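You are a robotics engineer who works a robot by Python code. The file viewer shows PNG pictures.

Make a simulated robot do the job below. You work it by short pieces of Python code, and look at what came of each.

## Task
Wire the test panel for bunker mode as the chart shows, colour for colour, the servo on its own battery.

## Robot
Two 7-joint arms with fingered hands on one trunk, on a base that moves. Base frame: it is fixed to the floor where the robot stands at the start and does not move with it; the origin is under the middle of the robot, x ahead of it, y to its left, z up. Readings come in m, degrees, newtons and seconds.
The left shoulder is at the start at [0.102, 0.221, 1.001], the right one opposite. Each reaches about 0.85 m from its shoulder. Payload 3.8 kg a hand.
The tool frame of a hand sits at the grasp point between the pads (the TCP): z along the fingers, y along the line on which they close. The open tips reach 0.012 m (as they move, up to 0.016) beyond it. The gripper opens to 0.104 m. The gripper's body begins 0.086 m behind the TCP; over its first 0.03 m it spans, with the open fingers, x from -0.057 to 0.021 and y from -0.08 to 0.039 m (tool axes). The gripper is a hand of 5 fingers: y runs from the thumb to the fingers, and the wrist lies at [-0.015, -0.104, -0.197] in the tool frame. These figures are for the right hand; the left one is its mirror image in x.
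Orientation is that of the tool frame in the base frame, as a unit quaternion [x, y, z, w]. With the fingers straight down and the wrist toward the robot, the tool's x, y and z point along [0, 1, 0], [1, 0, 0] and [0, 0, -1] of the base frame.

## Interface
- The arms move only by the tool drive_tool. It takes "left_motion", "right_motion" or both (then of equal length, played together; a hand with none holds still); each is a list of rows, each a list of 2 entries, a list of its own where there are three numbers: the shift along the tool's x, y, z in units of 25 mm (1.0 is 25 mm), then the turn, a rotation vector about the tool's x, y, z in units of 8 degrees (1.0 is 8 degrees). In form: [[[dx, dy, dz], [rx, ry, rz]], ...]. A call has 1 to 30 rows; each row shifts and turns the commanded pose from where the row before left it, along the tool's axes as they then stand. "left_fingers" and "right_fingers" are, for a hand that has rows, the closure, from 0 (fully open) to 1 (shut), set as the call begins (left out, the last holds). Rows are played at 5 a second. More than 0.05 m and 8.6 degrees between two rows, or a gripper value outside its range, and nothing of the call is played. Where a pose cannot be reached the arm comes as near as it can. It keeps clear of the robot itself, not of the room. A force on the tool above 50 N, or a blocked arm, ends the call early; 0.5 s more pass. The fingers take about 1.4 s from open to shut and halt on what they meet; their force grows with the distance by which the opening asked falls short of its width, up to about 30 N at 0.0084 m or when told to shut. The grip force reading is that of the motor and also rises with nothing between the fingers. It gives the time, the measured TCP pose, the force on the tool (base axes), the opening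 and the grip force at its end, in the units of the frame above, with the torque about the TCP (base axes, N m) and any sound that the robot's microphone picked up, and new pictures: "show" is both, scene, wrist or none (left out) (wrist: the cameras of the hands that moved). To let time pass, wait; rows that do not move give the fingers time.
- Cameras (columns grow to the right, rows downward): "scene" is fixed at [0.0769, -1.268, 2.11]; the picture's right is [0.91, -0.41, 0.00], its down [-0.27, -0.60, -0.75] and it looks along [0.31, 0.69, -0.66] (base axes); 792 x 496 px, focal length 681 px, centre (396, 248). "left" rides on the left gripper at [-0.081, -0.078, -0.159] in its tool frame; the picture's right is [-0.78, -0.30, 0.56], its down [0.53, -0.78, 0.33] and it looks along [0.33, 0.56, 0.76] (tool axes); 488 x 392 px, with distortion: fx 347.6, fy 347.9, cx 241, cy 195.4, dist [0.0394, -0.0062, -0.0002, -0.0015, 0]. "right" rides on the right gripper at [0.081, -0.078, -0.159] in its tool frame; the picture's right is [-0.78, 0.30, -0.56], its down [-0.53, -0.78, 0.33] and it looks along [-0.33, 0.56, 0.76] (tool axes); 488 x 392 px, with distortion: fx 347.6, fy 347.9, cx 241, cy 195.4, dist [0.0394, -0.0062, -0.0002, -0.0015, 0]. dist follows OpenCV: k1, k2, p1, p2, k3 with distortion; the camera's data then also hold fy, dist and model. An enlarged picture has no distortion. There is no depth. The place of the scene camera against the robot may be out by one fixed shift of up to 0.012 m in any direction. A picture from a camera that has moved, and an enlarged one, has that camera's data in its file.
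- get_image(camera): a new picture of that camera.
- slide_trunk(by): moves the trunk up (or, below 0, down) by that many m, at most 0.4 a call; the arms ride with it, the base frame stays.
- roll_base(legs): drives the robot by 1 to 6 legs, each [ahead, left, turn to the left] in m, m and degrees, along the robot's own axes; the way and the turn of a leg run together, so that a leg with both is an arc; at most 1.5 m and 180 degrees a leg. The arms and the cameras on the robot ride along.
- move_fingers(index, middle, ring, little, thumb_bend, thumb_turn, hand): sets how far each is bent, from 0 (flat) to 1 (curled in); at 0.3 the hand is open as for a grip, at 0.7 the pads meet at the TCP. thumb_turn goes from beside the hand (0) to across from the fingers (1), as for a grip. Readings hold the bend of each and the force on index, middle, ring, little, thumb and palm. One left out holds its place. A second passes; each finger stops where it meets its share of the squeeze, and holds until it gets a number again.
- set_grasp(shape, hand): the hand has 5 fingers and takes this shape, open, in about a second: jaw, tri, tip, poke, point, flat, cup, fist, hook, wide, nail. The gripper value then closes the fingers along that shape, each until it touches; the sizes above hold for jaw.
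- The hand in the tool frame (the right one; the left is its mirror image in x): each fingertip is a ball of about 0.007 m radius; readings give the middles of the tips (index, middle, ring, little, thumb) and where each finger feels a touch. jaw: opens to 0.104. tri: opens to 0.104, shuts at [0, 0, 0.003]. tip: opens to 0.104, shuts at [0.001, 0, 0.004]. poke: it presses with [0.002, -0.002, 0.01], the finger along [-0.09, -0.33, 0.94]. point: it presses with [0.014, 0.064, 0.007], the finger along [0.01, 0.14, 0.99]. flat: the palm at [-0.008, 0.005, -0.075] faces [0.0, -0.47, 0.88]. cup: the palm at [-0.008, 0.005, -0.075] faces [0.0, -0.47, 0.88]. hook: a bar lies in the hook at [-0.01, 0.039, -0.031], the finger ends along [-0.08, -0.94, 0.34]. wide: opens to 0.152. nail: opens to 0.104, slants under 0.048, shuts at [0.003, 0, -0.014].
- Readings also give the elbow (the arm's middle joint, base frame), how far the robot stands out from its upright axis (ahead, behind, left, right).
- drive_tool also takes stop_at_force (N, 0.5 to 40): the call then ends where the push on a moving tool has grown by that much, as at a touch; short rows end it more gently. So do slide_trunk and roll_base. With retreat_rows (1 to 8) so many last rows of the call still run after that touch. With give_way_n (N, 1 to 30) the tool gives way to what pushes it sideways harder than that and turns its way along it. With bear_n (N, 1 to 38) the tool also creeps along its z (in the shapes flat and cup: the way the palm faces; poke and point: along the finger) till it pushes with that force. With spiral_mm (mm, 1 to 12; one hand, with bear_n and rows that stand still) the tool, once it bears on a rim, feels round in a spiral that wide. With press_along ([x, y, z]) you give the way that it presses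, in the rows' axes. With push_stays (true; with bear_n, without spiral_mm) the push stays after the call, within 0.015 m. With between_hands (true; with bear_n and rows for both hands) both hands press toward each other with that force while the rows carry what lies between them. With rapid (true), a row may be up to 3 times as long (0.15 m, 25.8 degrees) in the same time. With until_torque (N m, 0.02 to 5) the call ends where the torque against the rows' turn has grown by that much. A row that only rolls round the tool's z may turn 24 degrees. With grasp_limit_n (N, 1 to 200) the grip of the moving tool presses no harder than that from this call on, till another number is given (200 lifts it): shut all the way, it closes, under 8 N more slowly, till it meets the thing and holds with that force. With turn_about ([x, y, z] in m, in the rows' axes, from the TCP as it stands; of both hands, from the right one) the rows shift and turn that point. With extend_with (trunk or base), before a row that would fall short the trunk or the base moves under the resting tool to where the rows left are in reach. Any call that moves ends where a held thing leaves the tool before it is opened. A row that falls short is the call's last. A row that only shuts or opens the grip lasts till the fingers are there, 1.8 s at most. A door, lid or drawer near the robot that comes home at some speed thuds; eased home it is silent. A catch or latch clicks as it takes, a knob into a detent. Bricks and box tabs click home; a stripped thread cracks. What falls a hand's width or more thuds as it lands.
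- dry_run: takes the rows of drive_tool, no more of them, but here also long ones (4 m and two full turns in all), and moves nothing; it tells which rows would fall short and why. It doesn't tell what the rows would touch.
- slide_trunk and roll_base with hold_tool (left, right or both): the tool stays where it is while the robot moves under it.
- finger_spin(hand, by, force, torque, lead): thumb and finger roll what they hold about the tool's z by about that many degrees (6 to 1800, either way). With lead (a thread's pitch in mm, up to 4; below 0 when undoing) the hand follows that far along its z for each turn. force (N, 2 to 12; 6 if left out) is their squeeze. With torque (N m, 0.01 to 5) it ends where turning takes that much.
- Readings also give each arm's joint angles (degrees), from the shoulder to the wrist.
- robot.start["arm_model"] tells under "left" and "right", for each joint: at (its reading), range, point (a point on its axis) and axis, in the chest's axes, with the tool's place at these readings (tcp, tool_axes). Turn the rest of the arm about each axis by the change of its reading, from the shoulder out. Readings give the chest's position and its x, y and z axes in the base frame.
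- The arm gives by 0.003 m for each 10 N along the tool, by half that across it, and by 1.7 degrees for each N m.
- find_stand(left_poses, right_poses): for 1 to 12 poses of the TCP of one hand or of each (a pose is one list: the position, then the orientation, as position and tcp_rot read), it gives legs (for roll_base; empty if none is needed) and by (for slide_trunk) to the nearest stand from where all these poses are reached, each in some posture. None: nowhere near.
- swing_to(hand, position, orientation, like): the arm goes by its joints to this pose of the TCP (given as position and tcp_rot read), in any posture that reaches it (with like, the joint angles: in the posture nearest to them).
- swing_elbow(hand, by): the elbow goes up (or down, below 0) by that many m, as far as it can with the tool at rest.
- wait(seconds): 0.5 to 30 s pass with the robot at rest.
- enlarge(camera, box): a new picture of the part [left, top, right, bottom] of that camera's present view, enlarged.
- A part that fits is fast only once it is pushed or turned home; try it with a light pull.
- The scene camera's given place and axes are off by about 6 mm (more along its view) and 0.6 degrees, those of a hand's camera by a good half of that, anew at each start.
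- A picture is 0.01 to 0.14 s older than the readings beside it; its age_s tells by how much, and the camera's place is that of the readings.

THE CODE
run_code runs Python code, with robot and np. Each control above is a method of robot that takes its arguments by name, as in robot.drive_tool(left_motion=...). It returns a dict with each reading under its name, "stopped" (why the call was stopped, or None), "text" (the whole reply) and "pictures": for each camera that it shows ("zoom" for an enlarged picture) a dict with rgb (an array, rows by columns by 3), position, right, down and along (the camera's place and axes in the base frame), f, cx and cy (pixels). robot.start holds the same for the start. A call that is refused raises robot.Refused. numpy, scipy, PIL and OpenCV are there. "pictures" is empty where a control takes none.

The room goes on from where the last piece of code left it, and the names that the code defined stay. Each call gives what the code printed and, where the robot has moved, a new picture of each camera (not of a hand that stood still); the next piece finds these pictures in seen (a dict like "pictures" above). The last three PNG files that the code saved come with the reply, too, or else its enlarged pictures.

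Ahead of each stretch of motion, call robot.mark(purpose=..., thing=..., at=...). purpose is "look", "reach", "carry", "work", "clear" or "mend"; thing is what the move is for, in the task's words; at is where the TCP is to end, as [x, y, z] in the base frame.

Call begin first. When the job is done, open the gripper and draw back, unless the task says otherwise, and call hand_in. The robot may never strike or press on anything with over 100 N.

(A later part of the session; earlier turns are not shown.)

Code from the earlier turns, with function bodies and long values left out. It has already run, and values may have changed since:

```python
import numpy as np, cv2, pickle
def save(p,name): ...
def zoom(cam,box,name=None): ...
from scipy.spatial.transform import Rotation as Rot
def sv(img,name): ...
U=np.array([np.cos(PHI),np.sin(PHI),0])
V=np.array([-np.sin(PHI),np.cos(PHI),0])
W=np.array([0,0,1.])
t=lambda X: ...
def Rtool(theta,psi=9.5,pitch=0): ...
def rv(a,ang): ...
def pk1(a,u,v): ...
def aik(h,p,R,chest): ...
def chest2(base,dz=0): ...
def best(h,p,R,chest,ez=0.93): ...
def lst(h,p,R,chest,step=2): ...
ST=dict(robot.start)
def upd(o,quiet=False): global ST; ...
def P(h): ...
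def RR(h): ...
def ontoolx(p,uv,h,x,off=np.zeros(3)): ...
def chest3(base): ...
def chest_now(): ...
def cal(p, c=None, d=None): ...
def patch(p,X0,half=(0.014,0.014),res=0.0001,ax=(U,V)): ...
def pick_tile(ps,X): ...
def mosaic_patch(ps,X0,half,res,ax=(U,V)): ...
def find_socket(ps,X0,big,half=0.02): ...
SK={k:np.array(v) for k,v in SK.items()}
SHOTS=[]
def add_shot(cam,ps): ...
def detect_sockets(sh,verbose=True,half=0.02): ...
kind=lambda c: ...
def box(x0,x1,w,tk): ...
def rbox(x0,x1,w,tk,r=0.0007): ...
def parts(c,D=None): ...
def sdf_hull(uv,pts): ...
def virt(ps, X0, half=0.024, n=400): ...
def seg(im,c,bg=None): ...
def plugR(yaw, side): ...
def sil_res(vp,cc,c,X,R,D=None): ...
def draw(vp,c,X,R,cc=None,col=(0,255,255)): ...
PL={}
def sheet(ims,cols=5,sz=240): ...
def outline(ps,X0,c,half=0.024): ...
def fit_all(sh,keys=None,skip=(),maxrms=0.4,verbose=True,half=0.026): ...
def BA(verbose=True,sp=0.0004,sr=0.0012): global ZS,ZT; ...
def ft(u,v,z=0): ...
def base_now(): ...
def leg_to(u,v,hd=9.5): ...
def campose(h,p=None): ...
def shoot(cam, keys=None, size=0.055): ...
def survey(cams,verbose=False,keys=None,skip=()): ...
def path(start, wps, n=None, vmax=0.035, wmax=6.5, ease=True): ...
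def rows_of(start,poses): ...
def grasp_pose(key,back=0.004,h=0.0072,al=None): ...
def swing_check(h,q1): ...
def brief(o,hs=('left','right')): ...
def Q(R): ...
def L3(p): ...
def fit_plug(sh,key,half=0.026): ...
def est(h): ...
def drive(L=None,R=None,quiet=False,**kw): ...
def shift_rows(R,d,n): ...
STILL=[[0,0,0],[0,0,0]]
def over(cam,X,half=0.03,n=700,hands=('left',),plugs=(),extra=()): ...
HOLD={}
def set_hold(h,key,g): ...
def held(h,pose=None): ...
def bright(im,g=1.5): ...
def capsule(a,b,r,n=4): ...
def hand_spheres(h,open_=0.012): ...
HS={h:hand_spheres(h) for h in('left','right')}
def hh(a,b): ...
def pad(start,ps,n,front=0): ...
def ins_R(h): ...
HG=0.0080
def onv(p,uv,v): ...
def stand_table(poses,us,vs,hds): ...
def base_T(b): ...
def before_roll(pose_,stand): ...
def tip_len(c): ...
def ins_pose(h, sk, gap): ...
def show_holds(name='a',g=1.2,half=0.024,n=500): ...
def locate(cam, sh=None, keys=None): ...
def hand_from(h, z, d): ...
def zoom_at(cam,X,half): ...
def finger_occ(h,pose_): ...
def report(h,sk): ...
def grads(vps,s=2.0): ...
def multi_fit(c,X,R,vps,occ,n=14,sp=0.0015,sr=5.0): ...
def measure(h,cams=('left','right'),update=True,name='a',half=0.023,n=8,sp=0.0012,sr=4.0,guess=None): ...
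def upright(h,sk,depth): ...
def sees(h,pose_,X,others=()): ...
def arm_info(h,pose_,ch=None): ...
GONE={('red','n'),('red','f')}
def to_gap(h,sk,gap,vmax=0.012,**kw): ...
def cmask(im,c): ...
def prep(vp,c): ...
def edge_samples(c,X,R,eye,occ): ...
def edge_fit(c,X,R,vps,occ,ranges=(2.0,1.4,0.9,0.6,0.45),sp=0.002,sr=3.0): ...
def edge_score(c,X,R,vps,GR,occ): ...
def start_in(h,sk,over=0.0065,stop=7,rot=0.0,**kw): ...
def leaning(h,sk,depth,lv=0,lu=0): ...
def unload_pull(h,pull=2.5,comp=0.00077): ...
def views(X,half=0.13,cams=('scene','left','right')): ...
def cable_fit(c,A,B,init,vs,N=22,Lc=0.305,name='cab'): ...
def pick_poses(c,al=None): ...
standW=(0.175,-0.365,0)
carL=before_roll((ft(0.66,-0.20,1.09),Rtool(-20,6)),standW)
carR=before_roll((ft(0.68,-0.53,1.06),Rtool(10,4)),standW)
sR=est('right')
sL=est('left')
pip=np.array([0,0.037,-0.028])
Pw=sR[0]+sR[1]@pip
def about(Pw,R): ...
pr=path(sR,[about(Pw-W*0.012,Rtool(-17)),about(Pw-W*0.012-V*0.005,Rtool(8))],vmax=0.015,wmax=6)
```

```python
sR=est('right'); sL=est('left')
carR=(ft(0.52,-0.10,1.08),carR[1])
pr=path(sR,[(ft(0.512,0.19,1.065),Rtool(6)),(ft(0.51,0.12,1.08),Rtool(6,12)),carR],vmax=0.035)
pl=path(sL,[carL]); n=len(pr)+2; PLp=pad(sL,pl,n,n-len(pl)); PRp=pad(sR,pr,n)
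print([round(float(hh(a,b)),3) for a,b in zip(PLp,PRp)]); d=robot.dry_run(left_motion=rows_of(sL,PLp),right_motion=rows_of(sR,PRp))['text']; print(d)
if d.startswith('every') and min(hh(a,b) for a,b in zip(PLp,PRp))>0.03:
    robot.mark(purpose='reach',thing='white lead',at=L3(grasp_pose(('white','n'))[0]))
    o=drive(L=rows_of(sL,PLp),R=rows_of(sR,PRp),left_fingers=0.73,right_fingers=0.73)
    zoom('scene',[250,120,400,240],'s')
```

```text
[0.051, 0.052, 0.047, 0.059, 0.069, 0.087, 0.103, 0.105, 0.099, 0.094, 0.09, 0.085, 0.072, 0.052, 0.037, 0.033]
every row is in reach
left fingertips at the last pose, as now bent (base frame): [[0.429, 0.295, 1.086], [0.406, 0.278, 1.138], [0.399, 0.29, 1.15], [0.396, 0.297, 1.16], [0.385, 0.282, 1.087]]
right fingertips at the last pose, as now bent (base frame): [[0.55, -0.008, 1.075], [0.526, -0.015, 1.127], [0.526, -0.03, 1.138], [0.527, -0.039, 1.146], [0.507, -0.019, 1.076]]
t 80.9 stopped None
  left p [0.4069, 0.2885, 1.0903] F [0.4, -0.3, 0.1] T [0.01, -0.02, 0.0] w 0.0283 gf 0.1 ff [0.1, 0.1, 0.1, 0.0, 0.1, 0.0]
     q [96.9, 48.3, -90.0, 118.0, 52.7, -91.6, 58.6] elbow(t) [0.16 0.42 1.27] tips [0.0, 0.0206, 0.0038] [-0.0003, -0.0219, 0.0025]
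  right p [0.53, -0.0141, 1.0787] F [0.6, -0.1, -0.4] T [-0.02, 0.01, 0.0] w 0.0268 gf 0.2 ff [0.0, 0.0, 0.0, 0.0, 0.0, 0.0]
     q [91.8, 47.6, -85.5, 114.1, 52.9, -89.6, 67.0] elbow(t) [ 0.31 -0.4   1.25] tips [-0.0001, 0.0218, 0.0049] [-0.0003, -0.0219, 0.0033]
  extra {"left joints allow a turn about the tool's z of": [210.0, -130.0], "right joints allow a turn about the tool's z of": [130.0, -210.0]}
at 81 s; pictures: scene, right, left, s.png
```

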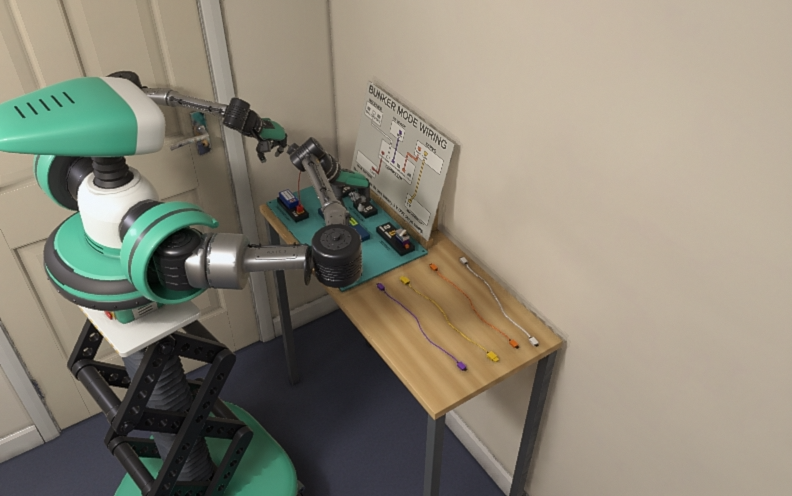

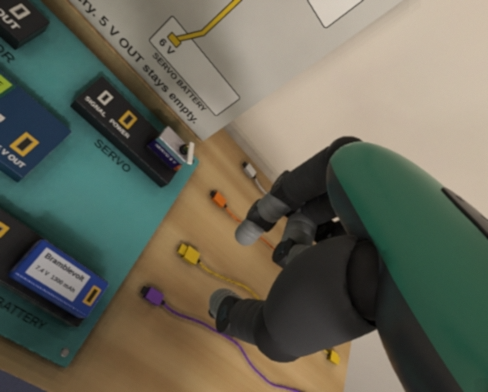

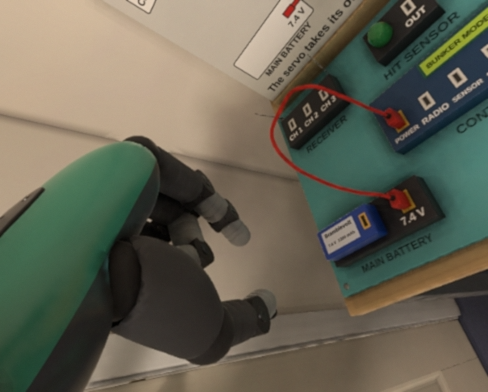

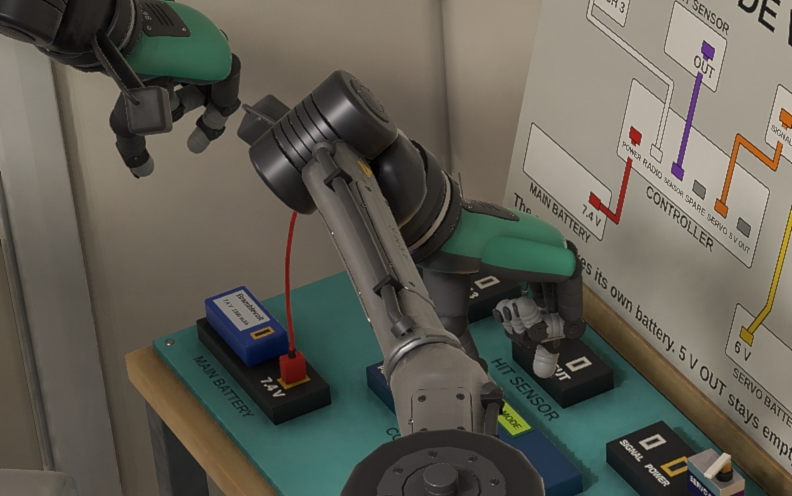

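```python
o=upd(robot.roll_base(legs=[leg_to(standW[0],standW[1],9.5+standW[2])]),True); brief(o); print(t([*base_now()[:2],0]),base_now()[2],ST['stands out'])
def lying(): return [k for k in PL if k not in GONE]
ims=[]
for c in('left','right','scene'):
    sh=shoot(c,lying()+(list(SK) if c!='scene' else []))
    if sh is None: continue
    if c!='scene': detect_sockets(sh,False)
    ims+=fit_all(sh,keys=lying(),maxrms=0.3); print(c,list(sh['obs']))
zoom('scene',[250,120,400,240],'s')
```

```text
t 83.7 stopped None
  left p [0.6839, -0.0908, 1.09] F [-0.1, 0.6, -0.1] T [-0.01, 0.0, 0.05] w 0.0283 gf 0.0 ff [0.0, 0.1, 0.0, 0.1, 0.0, 0.0]
     q [96.9, 48.3, -89.9, 118.0, 52.7, -91.6, 58.5] elbow(t) [0.41 0.05 1.27] tips [0.0, 0.0206, 0.0038] [-0.0003, -0.0219, 0.0025]
  right p [0.7502, -0.41, 1.0779] F [-0.1, 0.9, -0.1] T [0.02, 0.01, 0.0] w 0.0268 gf 0.0 ff [0.1, 0.1, 0.0, 0.0, 0.0, 0.0]
     q [91.8, 47.5, -85.5, 114.1, 53.0, -89.6, 67.0] elbow(t) [ 0.41 -0.79  1.25] tips [-0.0001, 0.0218, 0.0049] [-0.0003, -0.0219, 0.0033]
[ 0.1661 -0.3666  0.    ] 8.9 [0.55, 0.374, 0.479, 0.483]
left ('white', 'n') [ 0.8244 -0.0771  0.8541] yaw 2.5 rms 0.14 b -0.13 
left ('orange', 'n') [ 0.7357 -0.0674  0.8541] yaw 10.0 rms 0.20 b 0.02 
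left ('yellow', 'n') [ 0.6422 -0.0838  0.8543] yaw 14.7 rms 0.38 b -0.26 BAD
left ['OUT', 'SIG', ('white', 'n'), ('orange', 'n')]
right ('white', 'f') [ 0.8374 -0.4088  0.8541] yaw 2.2 rms 0.20 b 0.04 
right ('orange', 'f') [ 0.7891 -0.3947  0.8541] yaw 9.6 rms 0.21 b 0.00 
right ('yellow', 'f') [ 0.7203 -0.407   0.8543] yaw 13.9 rms 0.30 b -0.07 
right [('white', 'f'), ('orange', 'f'), ('yellow', 'f')]
scene ('white', 'n') [ 0.8245 -0.0751  0.8541] yaw 11.2 rms 0.79 b -1.10 BAD
scene ('orange', 'n') [ 0.735  -0.0677  0.8541] yaw 9.7 rms 0.13 b -0.17 
scene ('yellow', 'n') [ 0.6415 -0.0844  0.8543] yaw 13.9 rms 0.23 b -0.45 
scene ('purple', 'n') [ 0.5724 -0.0784  0.8541] yaw 11.5 rms 0.49 b -0.25 BAD
scene [('orange', 'n'), ('yellow', 'n')]
at 84 s; pictures: scene, right, left, s.png
```

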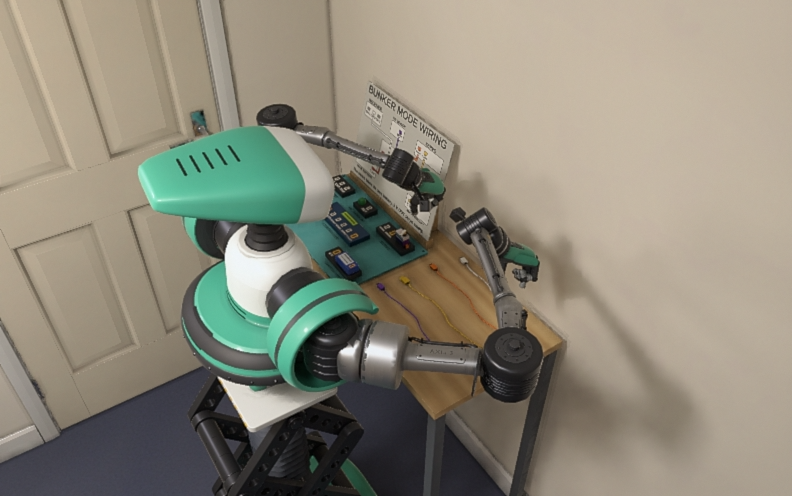

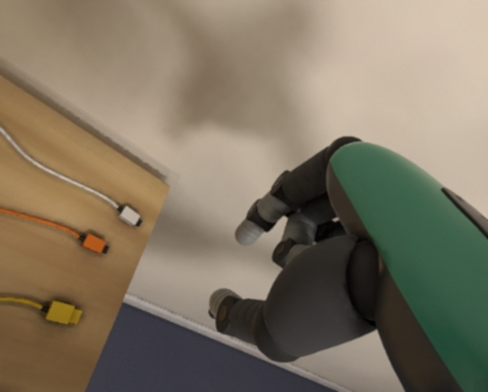

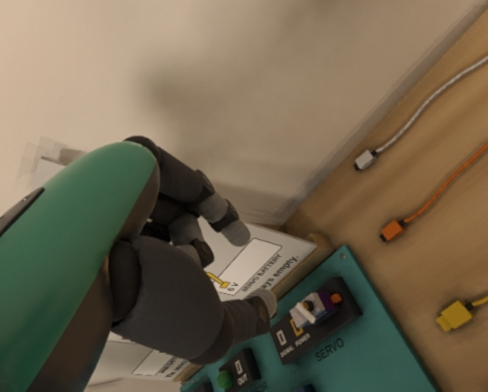

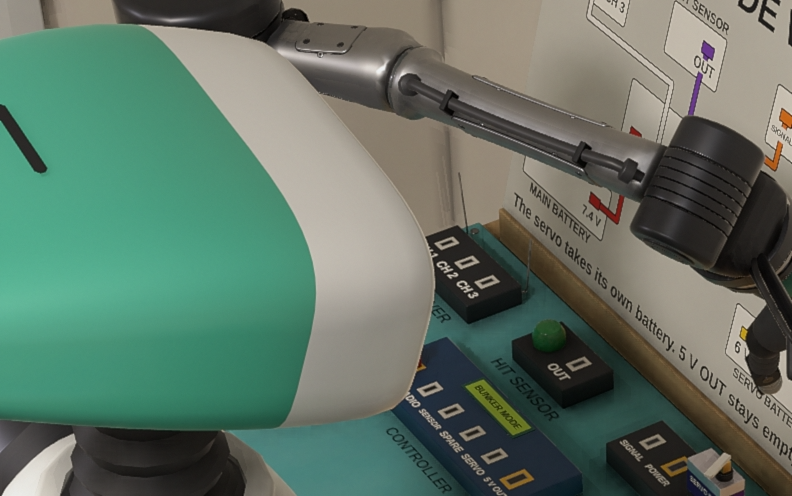

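```python
BA(sp=0.0008,sr=0.0015)
key=('white','n'); gp,gR=grasp_pose(key,back=0.0045,h=HG); gp=gp-gR[:,1]*0.0035; print(PL[key],t(gp))
def umax(h,po): C=po[0]+HS[h][0]@po[1].T; return (C@U+HS[h][1]).max()
sL=est('left'); sR=est('right'); hov=(gp+W*0.04-U*0.012,gR)
pl=path(sL,[hov]); print([round(float(hh(a,sR)),3) for a in pl],umax('left',(gp,gR)))
d=robot.dry_run(left_motion=rows_of(sL,pl+[(gp,gR)]))['text']; print(d)
if d.startswith('every') and min(hh(a,sR) for a in pl)>0.03:
    robot.mark(purpose='reach',thing='white lead, near plug',at=L3(gp))
    o=drive(L=rows_of(sL,pl))
    sh=shoot('left',[key]); ims=fit_all(sh,keys=[key]); sv(sheet(ims,1,400),'fits')
```

```text
scene [ -6.2   5.4 -12.5] [-0.22 -0.38  0.02] sd [1.8 1.2 1.4]
left [ 1.4 -2.2 -0.1] [ 0.12  0.27 -0.03] sd [0.7 1.2 0.9]
right [-2.3 -1.1  0.2] [ 0.16 -0.15 -0.03] sd [0.7 1.2 1. ]
ZS 0.8771 (0.4) ZT 0.8502 (0.4) xy sd [1.5 0.5 1.5 0.5]
rms [0.4, 0.3, 0.3, 0.3, 0.3, 0.3, 0.5, 0.6, 0.8, 0.2, 0.5, 0.5, 0.4, 0.2, 0.2, 0.2, 0.2, 0.2, 0.2, 0.2, 0.2, 0.2, 0.2, 0.2, 0.2, 0.7, 0.2, 0.2, 0.2, 0.2, 0.2, 0.2, 0.2, 1.3, 0.3, 0.2, 0.2, 0.5, 0.3, 0.8, 0.2, 0.8, 0.1, 0.2, 0.3, 0.2, 0.3, 0.2, 0.2, 0.3, 0.3, 0.3, 0.3, 0.3, 0.3, 0.3]
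shot err mm [0.4 0.3 1.5 0.2 0.7 0.2 1.1 0.3 0.3 0.4 1.  0.6 0.9 0.6 0.8 0.6 0.8 0.3 0.6 0.4 0.6 1.3 0.7 0.5 0.5 0.6 0.7 0.6 0.7 0.5 0.5 1.3 0.7 1.1 0.6 0.2 0.2 0.5 0.5
 0.5 0.5 0.4 0.8 0.4 0.8 0.5 0.7 1.5 1.1 1.  0.7 0.2 0.7]
[array([ 0.8222, -0.0776,  0.8542]), 2.547678903968883] [ 0.7938 -0.2194  0.8607]
[0.032, 0.031, 0.045, 0.057, 0.058, 0.069, 0.089, 0.115, 0.13, 0.13] 0.8335855740022188
every row is in reach
left fingertips at the last pose, as now bent (base frame): [[0.839, -0.08, 0.859], [0.815, -0.116, 0.896], [0.812, -0.112, 0.915], [0.811, -0.11, 0.928], [0.796, -0.083, 0.859]]
t 86.4 stopped None
  left p [0.8047, -0.0864, 0.9008] F [-0.5, 0.1, 0.0] T [-0.01, -0.02, -0.01] w 0.0283 gf 0.0 ff [0.0, 0.0, 0.0, 0.1, 0.0, 0.0]
     q [80.6, 11.3, -111.5, 66.1, 27.9, -83.0, 51.9] elbow(t) [ 0.48 -0.11  1.18] tips [0.0, 0.0206, 0.0038] [-0.0003, -0.0219, 0.0025]
  extra {"left joints allow a turn about the tool's z of": [80.0, -50.0]}
left ('white', 'n') [ 0.8234 -0.0729  0.8542] yaw 9.4 rms 0.53 b -2.97 BAD
at 86 s; pictures: scene, left, fits.png
```

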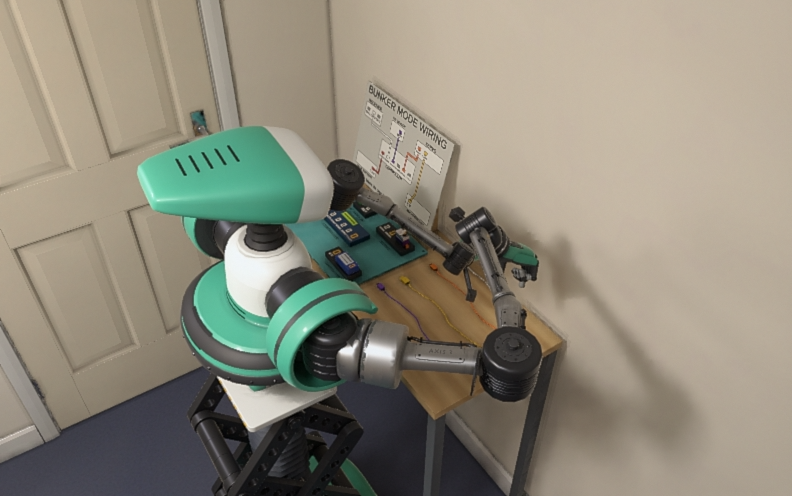

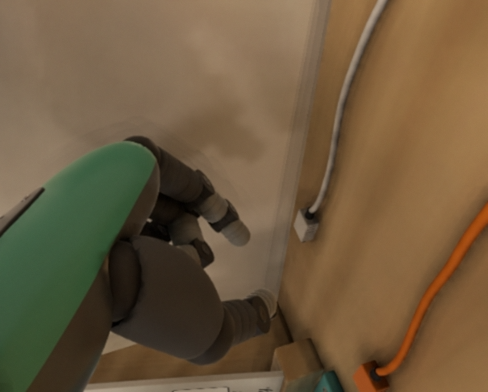

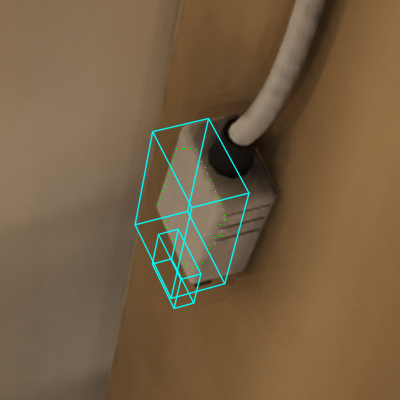

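```python
seen_=set(); S2=[]
for sh in SHOTS:
    k=(sh['cam'],sh['clock'])
    if k in seen_: continue
    seen_.add(k); S2.append(sh)
SHOTS[:]=S2
for sh in SHOTS[6:]:
    sh['ps']=[{k:v for k,v in sh['ps'][0].items() if k!='rgb'}]; sh.pop('base',None)
BA(sp=0.0008,sr=0.0015)
def gain(vp,target=150):
    g=target/np.percentile(vp['rgb'].max(2),85); vp['rgb']=np.clip(vp['rgb'].astype(float)*g,0,255).astype(np.uint8); return vp
def check_lying(h,key,name='a',n=4):
    X,yaw=PL[key]; R=plugR(yaw,key[1]); z=zoom_at(h,X,0.023); vp=gain(virt([cal(z)],X,0.023,560))
    pose_=campose(h,z); X2,R2,ims,e=multi_fit(key[0],X,R,[vp],finger_occ(h,(pose_[0]+W,pose_[1])),n,0.001,1.0)
    o=vp['position']; X3=o+(X2-o)*np.linalg.norm(X-o)/np.linalg.norm(X2-o)
    print(key,'seen minus model (u,v,z) mm',(t(X3-X)*1e3).round(1),'turn',np.degrees(t(Rot.from_matrix(R2@R.T).as_rotvec())).round(1)); sv(ims[0],name)
    return X3-X,pose_
dX,pose_=check_lying('left',key)
```

```text
scene [ -5.8   5.8 -12.5] [-0.22 -0.36  0.01] sd [2.2 1.7 1.8]
left [ 1.7 -1.8 -0.3] [ 0.13  0.27 -0.03] sd [0.7 1.3 1. ]
right [-2.2 -0.8 -0.1] [ 0.18 -0.14 -0.02] sd [0.7 1.3 1. ]
ZS 0.8770 (0.4) ZT 0.8500 (0.4) xy sd [1.6 0.6 1.6 0.5]
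rms [0.4, 0.4, 0.2, 0.4, 0.6, 0.7, 0.2, 0.5, 0.4, 0.4, 0.3, 0.3, 0.2, 0.2, 0.2, 0.2, 0.6, 0.2, 0.2, 0.2, 0.2, 0.2, 1.2, 0.3, 0.2, 0.2, 0.5, 0.3, 0.8, 0.2, 0.2, 0.3, 0.2, 0.2, 0.3, 0.3, 0.3, 0.3, 0.2, 0.3, 0.3]
shot err mm [0.5 0.3 0.5 0.2 0.9 0.4 0.3 0.4 0.8 0.6 1.  0.4 0.6 1.3 0.6 0.5 0.5 0.6 0.8 0.5 0.7 1.3 0.8 1.2 0.8 0.2 0.2 0.5 0.5 0.4 0.8 0.5 0.6 1.6 1.  0.9 0.7 0.2 0.7]
scores [100, 96, -13, -20]
('white', 'n') seen minus model (u,v,z) mm [-0.9 -0.2 -1.7] turn [1.2 0.2 0.5]
at 86 s; pictures: a.png
```

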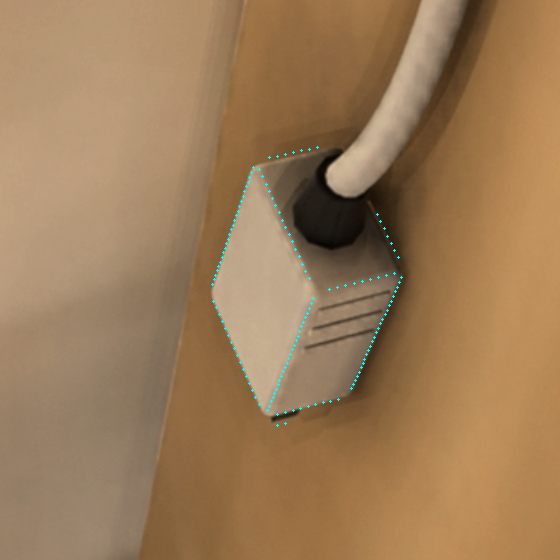

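```python
gp,gR=grasp_pose(key,back=0.0045,h=HG); gp=gp-gR[:,1]*0.0035
s0=(pose_[0]-0.6*dX,est('left')[1]); ps=path(s0,[(gp+W*0.012,gR),(gp+W*0.0006,gR)],vmax=0.008)
o=drive(L=rows_of(s0,ps),stop_at_force=3); print(t(est('left')[0]-gp)*1e3)
im,vp=over('left',PL[key][0],0.03,600,plugs=[('white',PL[key][0],plugR(PL[key][1],'n'))]); sv(np.hstack([bright(im,1.7),bright(vp['rgb'],1.7)]),'a')
```

```text
t 89.0 stopped None
  left p [0.8187, -0.0847, 0.8624] F [0.2, 0.0, -0.3] T [-0.01, 0.01, -0.02] w 0.0283 gf 0.0 ff [0.1, 0.0, 0.1, 0.0, 0.0, 0.0]
     q [75.2, 5.4, -111.9, 52.5, 26.2, -76.9, 50.8] elbow(t) [ 0.47 -0.15  1.15] tips [0.0, 0.0206, 0.0038] [-0.0003, -0.0219, 0.0025]
  extra {"left joints allow a turn about the tool's z of": [70.0, -30.0]}
[0.8428 2.3692 0.7691]
at 89 s; pictures: scene, left, a.png
```

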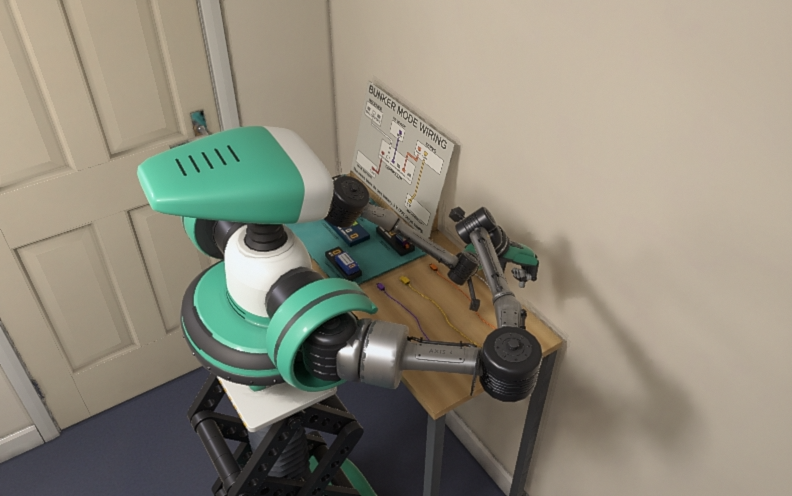

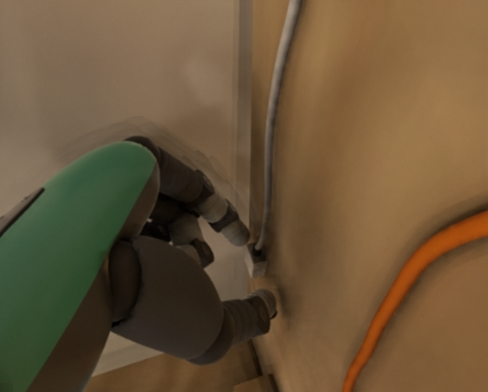

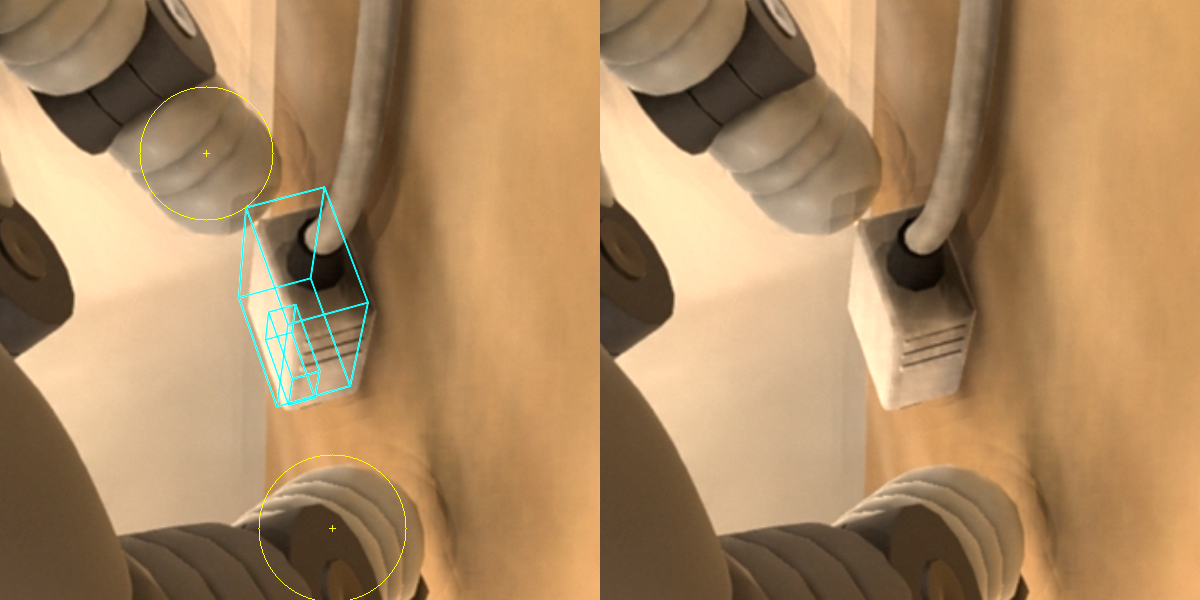

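```python
def pinch(h,key,gR,pre=np.zeros(3),lim=20,bear=4,lift=0.022):
    K=h[0].upper(); dn=[float(a) for a in gR.T@np.array([0,0,-1.])]
    o=drive(**{K:shift_rows(gR,pre,2)},bear_n=bear,press_along=dn)
    o=drive(**{K:[STILL]*4,h+'_fingers':1.0},bear_n=bear,press_along=dn,grasp_limit_n=lim)
    p=est(h)[0]; X,yaw=PL[key]; Rp=plugR(yaw,key[1]); q=gR.T@(X-p); q[1]=-0.001; HOLD[h]=dict(c=key[0],p=q,R=gR.T@Rp); GONE.add(key); print('hold',q)
    return o
o=pinch('left',key,gR,pre=-V*0.001)
robot.mark(purpose='carry',thing='white lead, near plug',at=L3(SK['CH2']+W*0.016))
o=drive(L=shift_rows(gR,W*0.022-U*0.006-V*0.002,3))
show_holds(g=1.6)
```

```text
t 89.7 stopped None
  left p [0.8207, -0.085, 0.8601] F [-0.3, -0.5, 1.7] T [0.01, 0.02, 0.03] w 0.0283 gf 0.0 ff [0.6, 0.0, 0.0, 0.0, 0.8, 0.0]
     q [74.8, 4.8, -111.8, 51.6, 26.0, -76.6, 50.8] elbow(t) [ 0.47 -0.15  1.15] tips [0.0, 0.0206, 0.0038] [-0.0003, -0.0219, 0.0025]
  extra {'left_touch': [[-0.0024, 0.0228, 0.0124], None, None, None, [-0.0031, -0.0259, 0.0121]], "left joints allow a turn about the tool's z of": [70.0, -30.0]}
t 91.4 stopped None
  left p [0.8222, -0.0855, 0.8613] F [1.9, 0.0, 4.7] T [0.06, -0.06, 0.01] w 0.0068 gf 20.4 ff [23.0, 0.0, 0.0, 0.0, 18.6, 0.0]
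     q [74.7, 4.5, -111.8, 51.0, 25.7, -76.4, 50.8] elbow(t) [ 0.47 -0.15  1.15] tips [-0.0014, 0.0121, 0.0051] [0.0007, -0.0099, 0.0017]
  extra {'left_mean force': [1.7, 0.05, 4.93], 'left_touch': [[0.0002, 0.0093, 0.0062], None, None, None, [0.0005, -0.0058, 0.0018]], 'right_mean force': [0.04, 0.21, -0.15], "left joints allow a turn about the tool's z of": [70.0, -30.0]}
hold [-0.0001 -0.001   0.0099]
t 92.5 stopped None
  left p [0.8164, -0.0886, 0.8795] F [-0.1, -0.4, 0.2] T [-0.01, 0.01, 0.02] w 0.0064 gf 8.9 ff [8.9, 0.0, 0.0, 0.1, 8.8, 0.0]
     q [77.0, 7.3, -110.9, 57.7, 25.9, -80.1, 50.8] elbow(t) [ 0.47 -0.14  1.16] tips [-0.001, 0.0097, 0.0043] [-0.0007, -0.0109, 0.0032]
  extra {'left_touch': [[-0.0012, 0.0058, 0.0039], None, None, None, [0.0, -0.0077, 0.0036]], "left joints allow a turn about the tool's z of": [70.0, -40.0]}
at 93 s; pictures: scene, left, a.png
```

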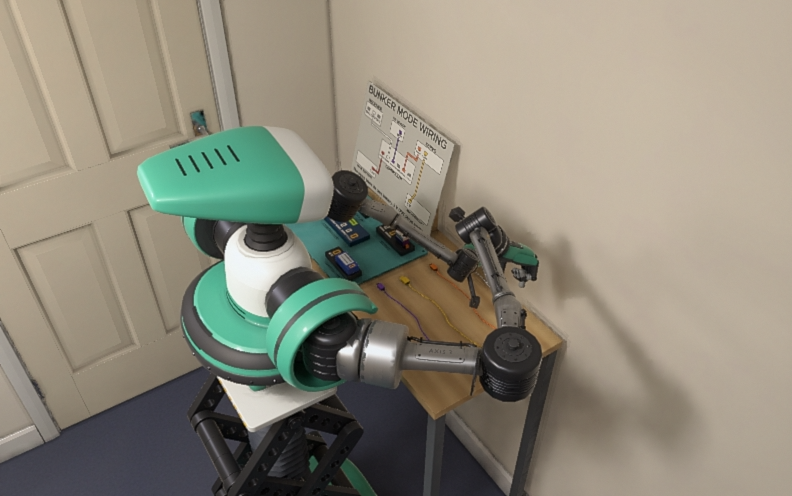

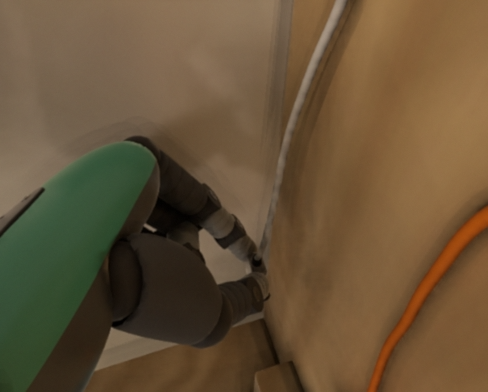

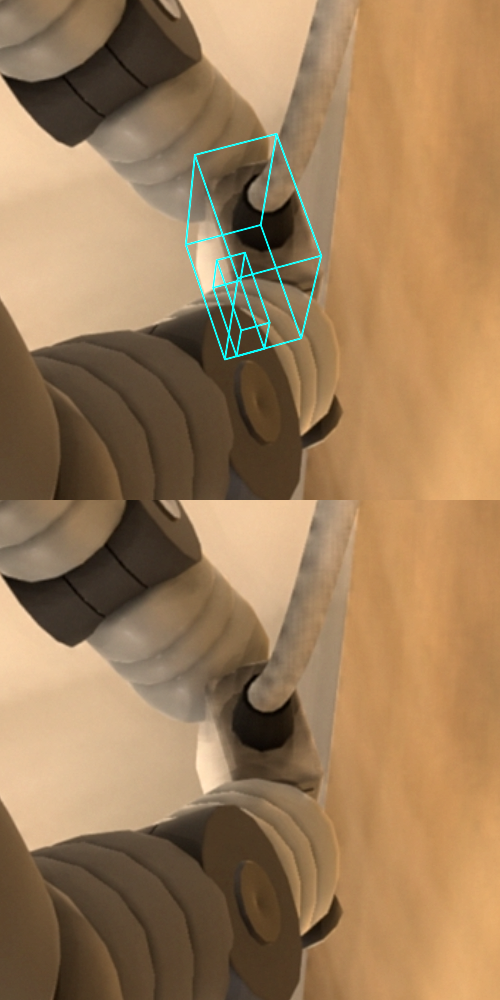

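```python
def second_approach(c,waitL,al=None,hov=0.04,yawL=None,go=True,lag=4):
    sL=est('left'); sR=est('right'); gp2,gR2=grasp_pose((c,'f'),back=0.0045,h=HG,al=al); Rl=ins_R('left')
    if yawL: Rl=rv(W,np.radians(yawL))@Rl
    pl=path(sL,[(waitL,Rl)],wmax=7.5); pr=path(sR,[(gp2+W*hov,gR2)])
    n=max(len(pl)+lag,len(pr)); A=pad(sL,pl,n); B=pad(sR,pr,n,n-len(pr)); cl=min(hh(a,b) for a,b in zip(A,B))
    d=robot.dry_run(left_motion=rows_of(sL,A),right_motion=rows_of(sR,B))['text']; print(n,'clear %.3f final %.3f'%(cl,hh(A[-1],(gp2,gR2))),d.split('\n')[0])
    if go and d.startswith('every') and cl>0.025:
        robot.mark(purpose='reach',thing=c+' lead, far plug',at=L3(gp2))
        return drive(L=rows_of(sL,A),R=rows_of(sR,B))
o=second_approach('white',ft(0.765,-0.28,0.935),yawL=-7)
if o:
    key=('white','f'); dX,pose_=check_lying('right',key,'b'); show_holds(g=1.3)
```

```text
21 clear 0.044 final 0.050 every row is in reach
t 97.2 stopped None
  left p [0.7989, -0.1492, 0.9365] F [-0.1, -0.3, -0.4] T [0.01, -0.01, 0.0] w 0.0061 gf 8.8 ff [8.8, 0.1, 0.0, 0.0, 8.8, 0.1]
     q [65.5, 43.9, -78.4, 80.5, 88.1, -29.5, 32.3] elbow(t) [0.4  0.04 1.15] tips [-0.0006, 0.0108, 0.0048] [-0.0012, -0.012, 0.0026]
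  right p [0.8338, -0.4031, 0.8985] F [-0.3, 0.9, -0.7] T [0.03, -0.01, 0.02] w 0.0268 gf 0.2 ff [0.0, 0.0, 0.0, 0.0, 0.0, 0.0]
     q [78.6, 7.2, -108.7, 58.7, 32.0, -92.1, 54.8] elbow(t) [ 0.47 -0.6   1.17] tips [-0.0001, 0.0218, 0.0049] [-0.0003, -0.0219, 0.0033]
  extra {'left_touch': [[-0.001, 0.0056, 0.0039], None, None, None, [-0.0008, -0.0065, 0.0029]], "left joints allow a turn about the tool's z of": [0.0, -110.0], "right joints allow a turn about the tool's z of": [30.0, -80.0]}
scores [94, 73, -63, -87]
('white', 'f') seen minus model (u,v,z) mm [-1.5 -1.8  3.5] turn [-1.1 -2.5  2.2]
at 97 s; pictures: scene, right, left, b.png, a.png
```

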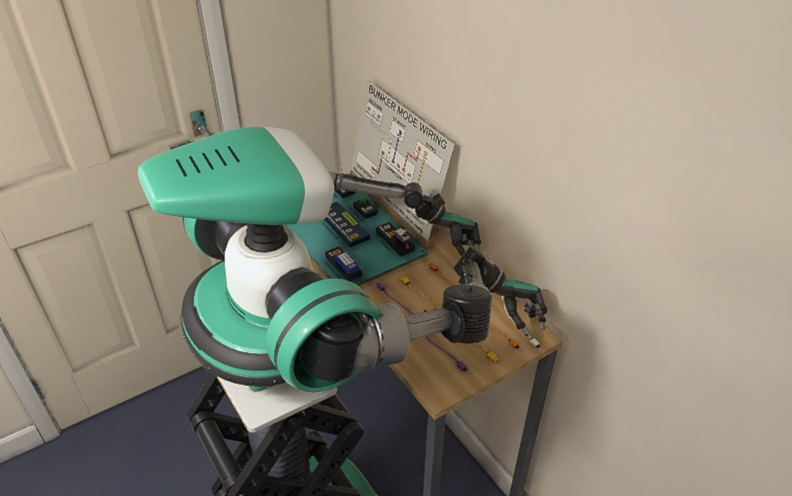

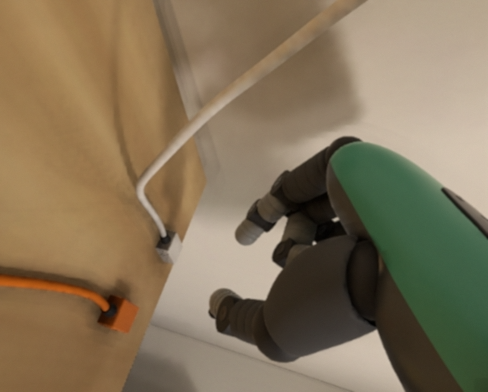

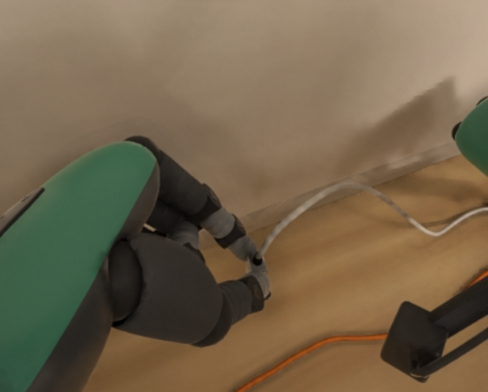

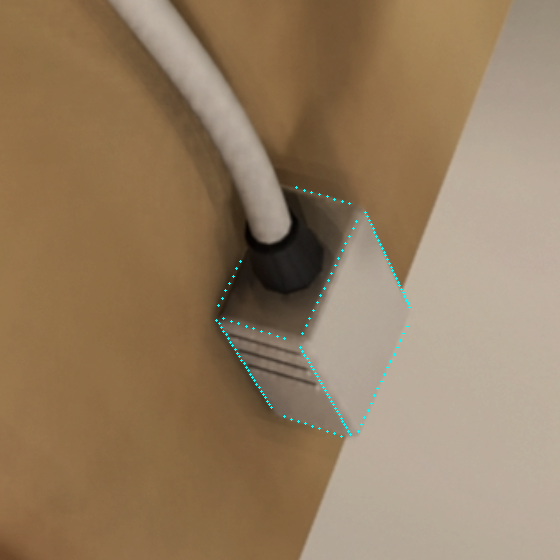

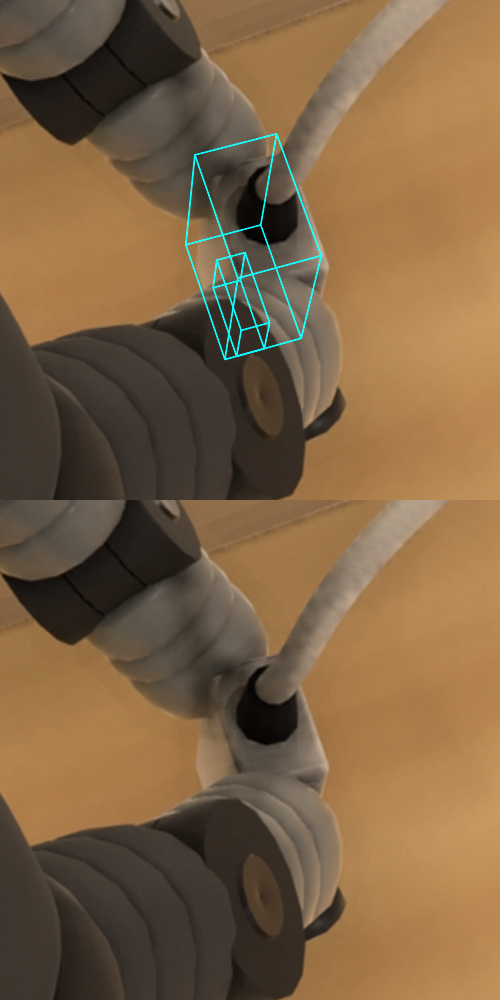

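```python
d2,_=check_lying('right',('orange','f'),'a')
sh=shoot('scene',[('white','f'),('orange','f'),('yellow','f')]); ims=fit_all(sh,keys=[('white','f'),('orange','f'),('yellow','f')]); SHOTS.pop()
print([PL[k][0] for k in[('white','f'),('orange','f'),('yellow','f')]]); sv(sheet(ims,3,400),'fits')
gp2,gR2=grasp_pose(key,back=0.0045,h=HG); print(t(campose('right')[0]-gp2-W*0.04)*1e3,t(P('right')-gp2-W*0.04)*1e3,np.degrees(t(Rot.from_matrix(campose('right')[1]@gR2.T).as_rotvec())))
```

```text
scores [188, 187, 187, 153]
('orange', 'f') seen minus model (u,v,z) mm [-0.4 -0.9  1.9] turn [-0.6  0.6  0.6]
scene ('white', 'f') [ 0.836  -0.4117  0.854 ] yaw 5.0 rms 0.17 b -0.01 
scene ('orange', 'f') [ 0.7872 -0.3937  0.854 ] yaw 9.5 rms 0.25 b -0.20 
scene ('yellow', 'f') [ 0.7183 -0.4061  0.8545] yaw 14.2 rms 0.18 b -0.29 
[array([ 0.8357, -0.408 ,  0.854 ]), array([ 0.7872, -0.3939,  0.854 ]), array([ 0.7184, -0.406 ,  0.8545])]
[-1.5075 -1.5734  0.9784] [-1.9941 -2.4028 -1.99  ] [-0.2074  0.1411 -0.107 ]
at 97 s; pictures: a.png, fits.png
```

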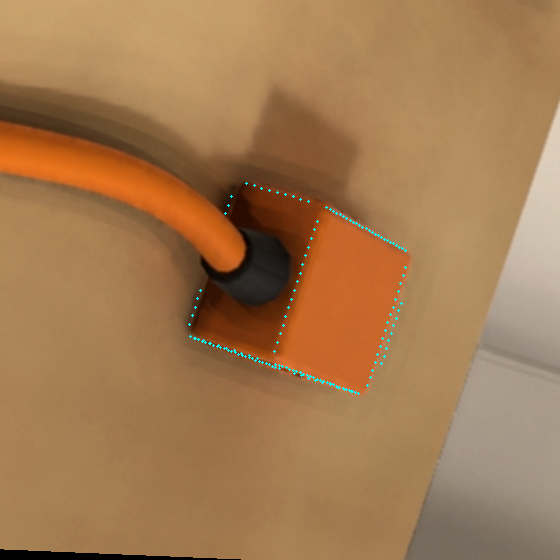

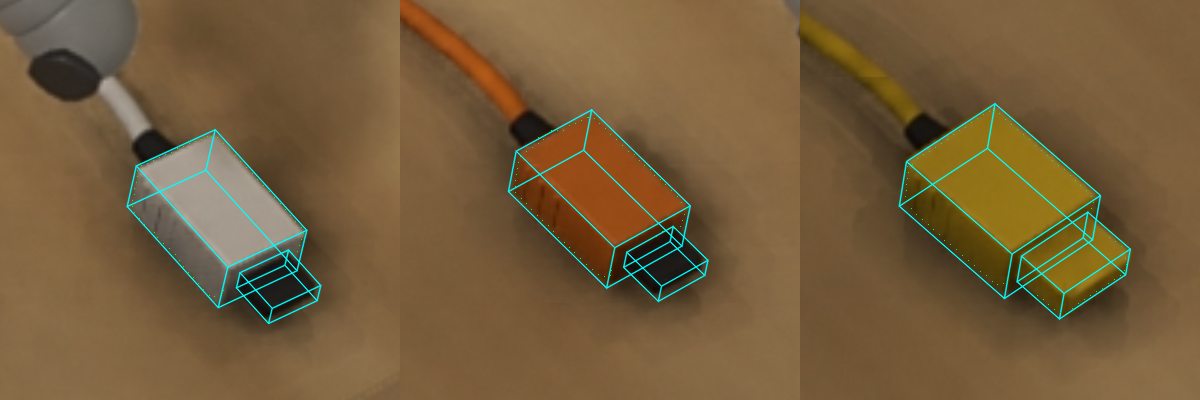

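```python
PL[key]=[np.array([0.836,-0.4119,0.854]),4.8]
gp2,gR2=grasp_pose(key,back=0.0045,h=HG)
s0=(pose_[0]-d2,est('right')[1]); ps=path(s0,[(gp2+W*0.012,gR2),(gp2+W*0.0006,gR2)],vmax=0.014)
o=drive(R=rows_of(s0,ps)); print(t(est('right')[0]-gp2)*1e3)
im,vp=over('right',PL[key][0],0.03,600,hands=('right',),plugs=[('white',PL[key][0],plugR(PL[key][1],'f'))]); sv(np.hstack([bright(im,1.3),bright(vp['rgb'],1.3)]),'b')
```

```text
t 98.5 stopped None
  right p [0.8383, -0.404, 0.8617] F [-0.1, 0.8, -0.1] T [0.03, 0.01, -0.01] w 0.0268 gf 0.0 ff [0.0, 0.0, 0.0, 0.1, 0.0, 0.1]
     q [75.4, 6.0, -111.6, 55.0, 30.3, -86.2, 56.4] elbow(t) [ 0.47 -0.59  1.16] tips [-0.0001, 0.0218, 0.0049] [-0.0003, -0.0219, 0.0033]
  extra {'left_touch': [[-0.0011, 0.0063, 0.0037], None, None, None, [-0.0007, -0.006, 0.0029]], "right joints allow a turn about the tool's z of": [30.0, -80.0]}
[ 1.8083 -0.4518  2.2049]
at 98 s; pictures: scene, right, b.png
```

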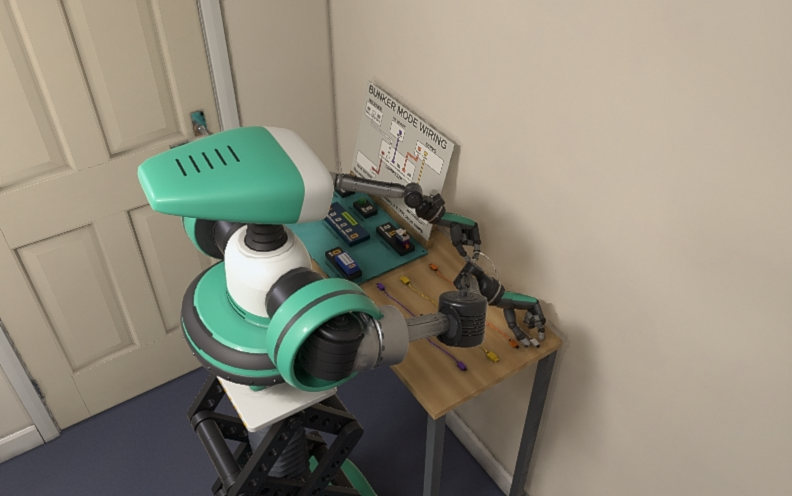

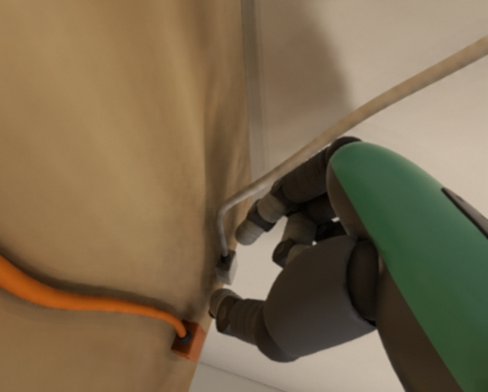

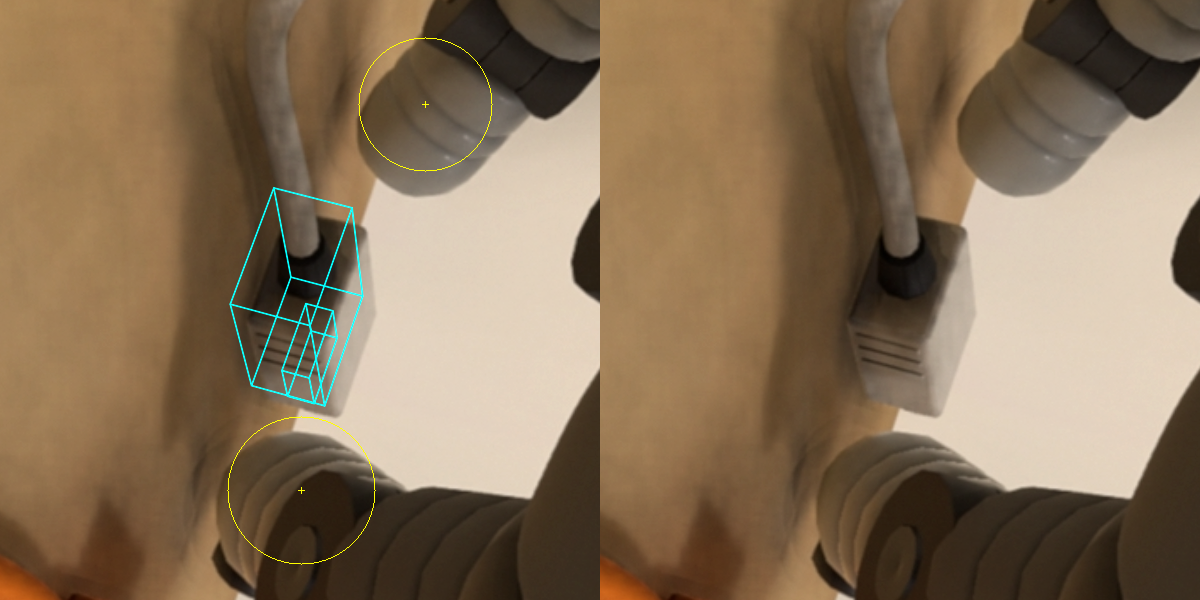

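```python
o=pinch('right',key,gR2,pre=-U*0.0015); HOLD['right']['p'][1]=-0.0025; HOLD['left']['p'][1]=-0.0022
robot.mark(purpose='carry',thing='white lead',at=L3(SK['RADIO']+W*0.016))
o=drive(R=shift_rows(gR2,W*0.022,3)); show_holds(g=1.4)
poses=[('left',*ins_pose('left','CH2',-0.007)),('right',*ins_pose('right','RADIO',-0.007)),('right',ft(0.58,0.05,0.97),Rtool(-38)),('left',ft(0.68,0.28,1.07),Rtool(38))]
res=stand_table(poses,[0.05,0.08,0.11],[-0.05,-0.02,0.01,0.04],[0,10,20])
for r in sorted(res,key=lambda r:-r[0])[:14]: print('m %.0f u %.2f v %.2f hd %d elbow v %.2f q4 %.0f'%r[:6],r[6])
```

```text
t 99.4 stopped None
  right p [0.835, -0.4041, 0.8604] F [0.5, -0.9, 1.8] T [-0.06, -0.02, -0.02] w 0.029 gf 0.1 ff [1.1, 0.0, 0.0, 0.0, 1.3, 0.0]
     q [75.1, 6.0, -111.7, 55.1, 30.0, -86.3, 56.8] elbow(t) [ 0.47 -0.59  1.16] tips [0.0002, 0.021, 0.0038] [-0.0011, -0.0204, 0.0032]
  extra {'left_touch': [[-0.0016, 0.0061, 0.0044], None, None, None, [-0.0006, -0.0059, 0.003]], 'right_touch': [[0.0033, 0.0227, 0.0118], None, None, None, [0.0035, -0.0257, 0.0118]], "right joints allow a turn about the tool's z of": [30.0, -80.0]}
t 101.2 stopped None
  right p [0.8355, -0.4035, 0.8621] F [-0.5, 2.6, 5.5] T [-0.02, -0.11, 0.07] w 0.0058 gf 20.5 ff [26.5, 0.0, 0.0, 0.0, 21.4, 0.1]
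     q [75.1, 5.8, -111.7, 55.1, 29.8, -86.4, 56.9] elbow(t) [ 0.47 -0.59  1.15] tips [0.0022, 0.0118, 0.0035] [-0.0058, -0.0094, 0.0024]
  extra {'left_mean force': [0.04, -0.08, 0.01], 'left_touch': [[-0.0005, 0.0057, 0.0036], None, None, None, [-0.0011, -0.0061, 0.0028]], 'right_mean force': [1.73, -0.38, 6.47], 'right_touch': [[0.001, 0.0094, 0.0059], None, None, None, [-0.0032, -0.0036, 0.0028]], "right joints allow a turn about the tool's z of": [30.0, -80.0]}
hold [ 0.     -0.001   0.0117]
t 102.4 stopped None
  right p [0.8359, -0.4046, 0.8807] F [-0.7, -0.4, 0.9] T [0.0, 0.01, 0.0] w 0.0065 gf 8.5 ff [9.2, 0.1, 0.1, 0.0, 9.2, 0.1]
     q [77.3, 8.2, -110.7, 59.8, 30.2, -88.8, 56.2] elbow(t) [ 0.47 -0.61  1.17] tips [0.0012, 0.0107, 0.0043] [-0.0042, -0.011, 0.0018]
  extra {'left_touch': [[-0.0008, 0.0066, 0.0038], None, None, None, [-0.0008, -0.0054, 0.0032]], 'right_touch': [[-0.0008, 0.0071, 0.0038], None, None, None, [-0.0038, -0.0065, 0.0033]], "right joints allow a turn about the tool's z of": [40.0, -80.0]}
m 42 u 0.05 v 0.04 hd 0 elbow v 0.49 q4 57 [55. 46. 42. 65.]
m 41 u 0.05 v 0.01 hd 0 elbow v 0.46 q4 53 [51. 41. 44. 64.]
m 39 u 0.08 v -0.02 hd 0 elbow v 0.46 q4 61 [59. 39. 39. 62.]
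m 37 u 0.08 v 0.01 hd 0 elbow v 0.48 q4 65 [63. 44. 37. 62.]
m 36 u 0.05 v -0.02 hd 0 elbow v 0.44 q4 48 [46. 36. 46. 61.]
m 35 u 0.11 v -0.05 hd 0 elbow v 0.44 q4 67 [65. 35. 36. 59.]
m 35 u 0.08 v 0.04 hd 0 elbow v 0.51 q4 69 [67. 49. 35. 59.]
m 34 u 0.08 v -0.05 hd 10 elbow v 0.40 q4 36 [34. 46. 34. 57.]
m 33 u 0.11 v -0.02 hd 0 elbow v 0.47 q4 71 [69. 41. 33. 57.]
m 33 u 0.08 v -0.05 hd 0 elbow v 0.43 q4 56 [54. 33. 43. 59.]
m 33 u 0.05 v 0.04 hd 10 elbow v 0.46 q4 37 [35. 49. 33. 60.]
m 31 u 0.08 v -0.02 hd 10 elbow v 0.43 q4 44 [42. 50. 31. 60.]
m 30 u 0.11 v 0.01 hd 0 elbow v 0.50 q4 75 [69. 46. 30. 54.]
m 30 u 0.05 v -0.05 hd 0 elbow v 0.41 q4 41 [39. 30. 49. 58.]
at 103 s; pictures: scene, right, a.png
```

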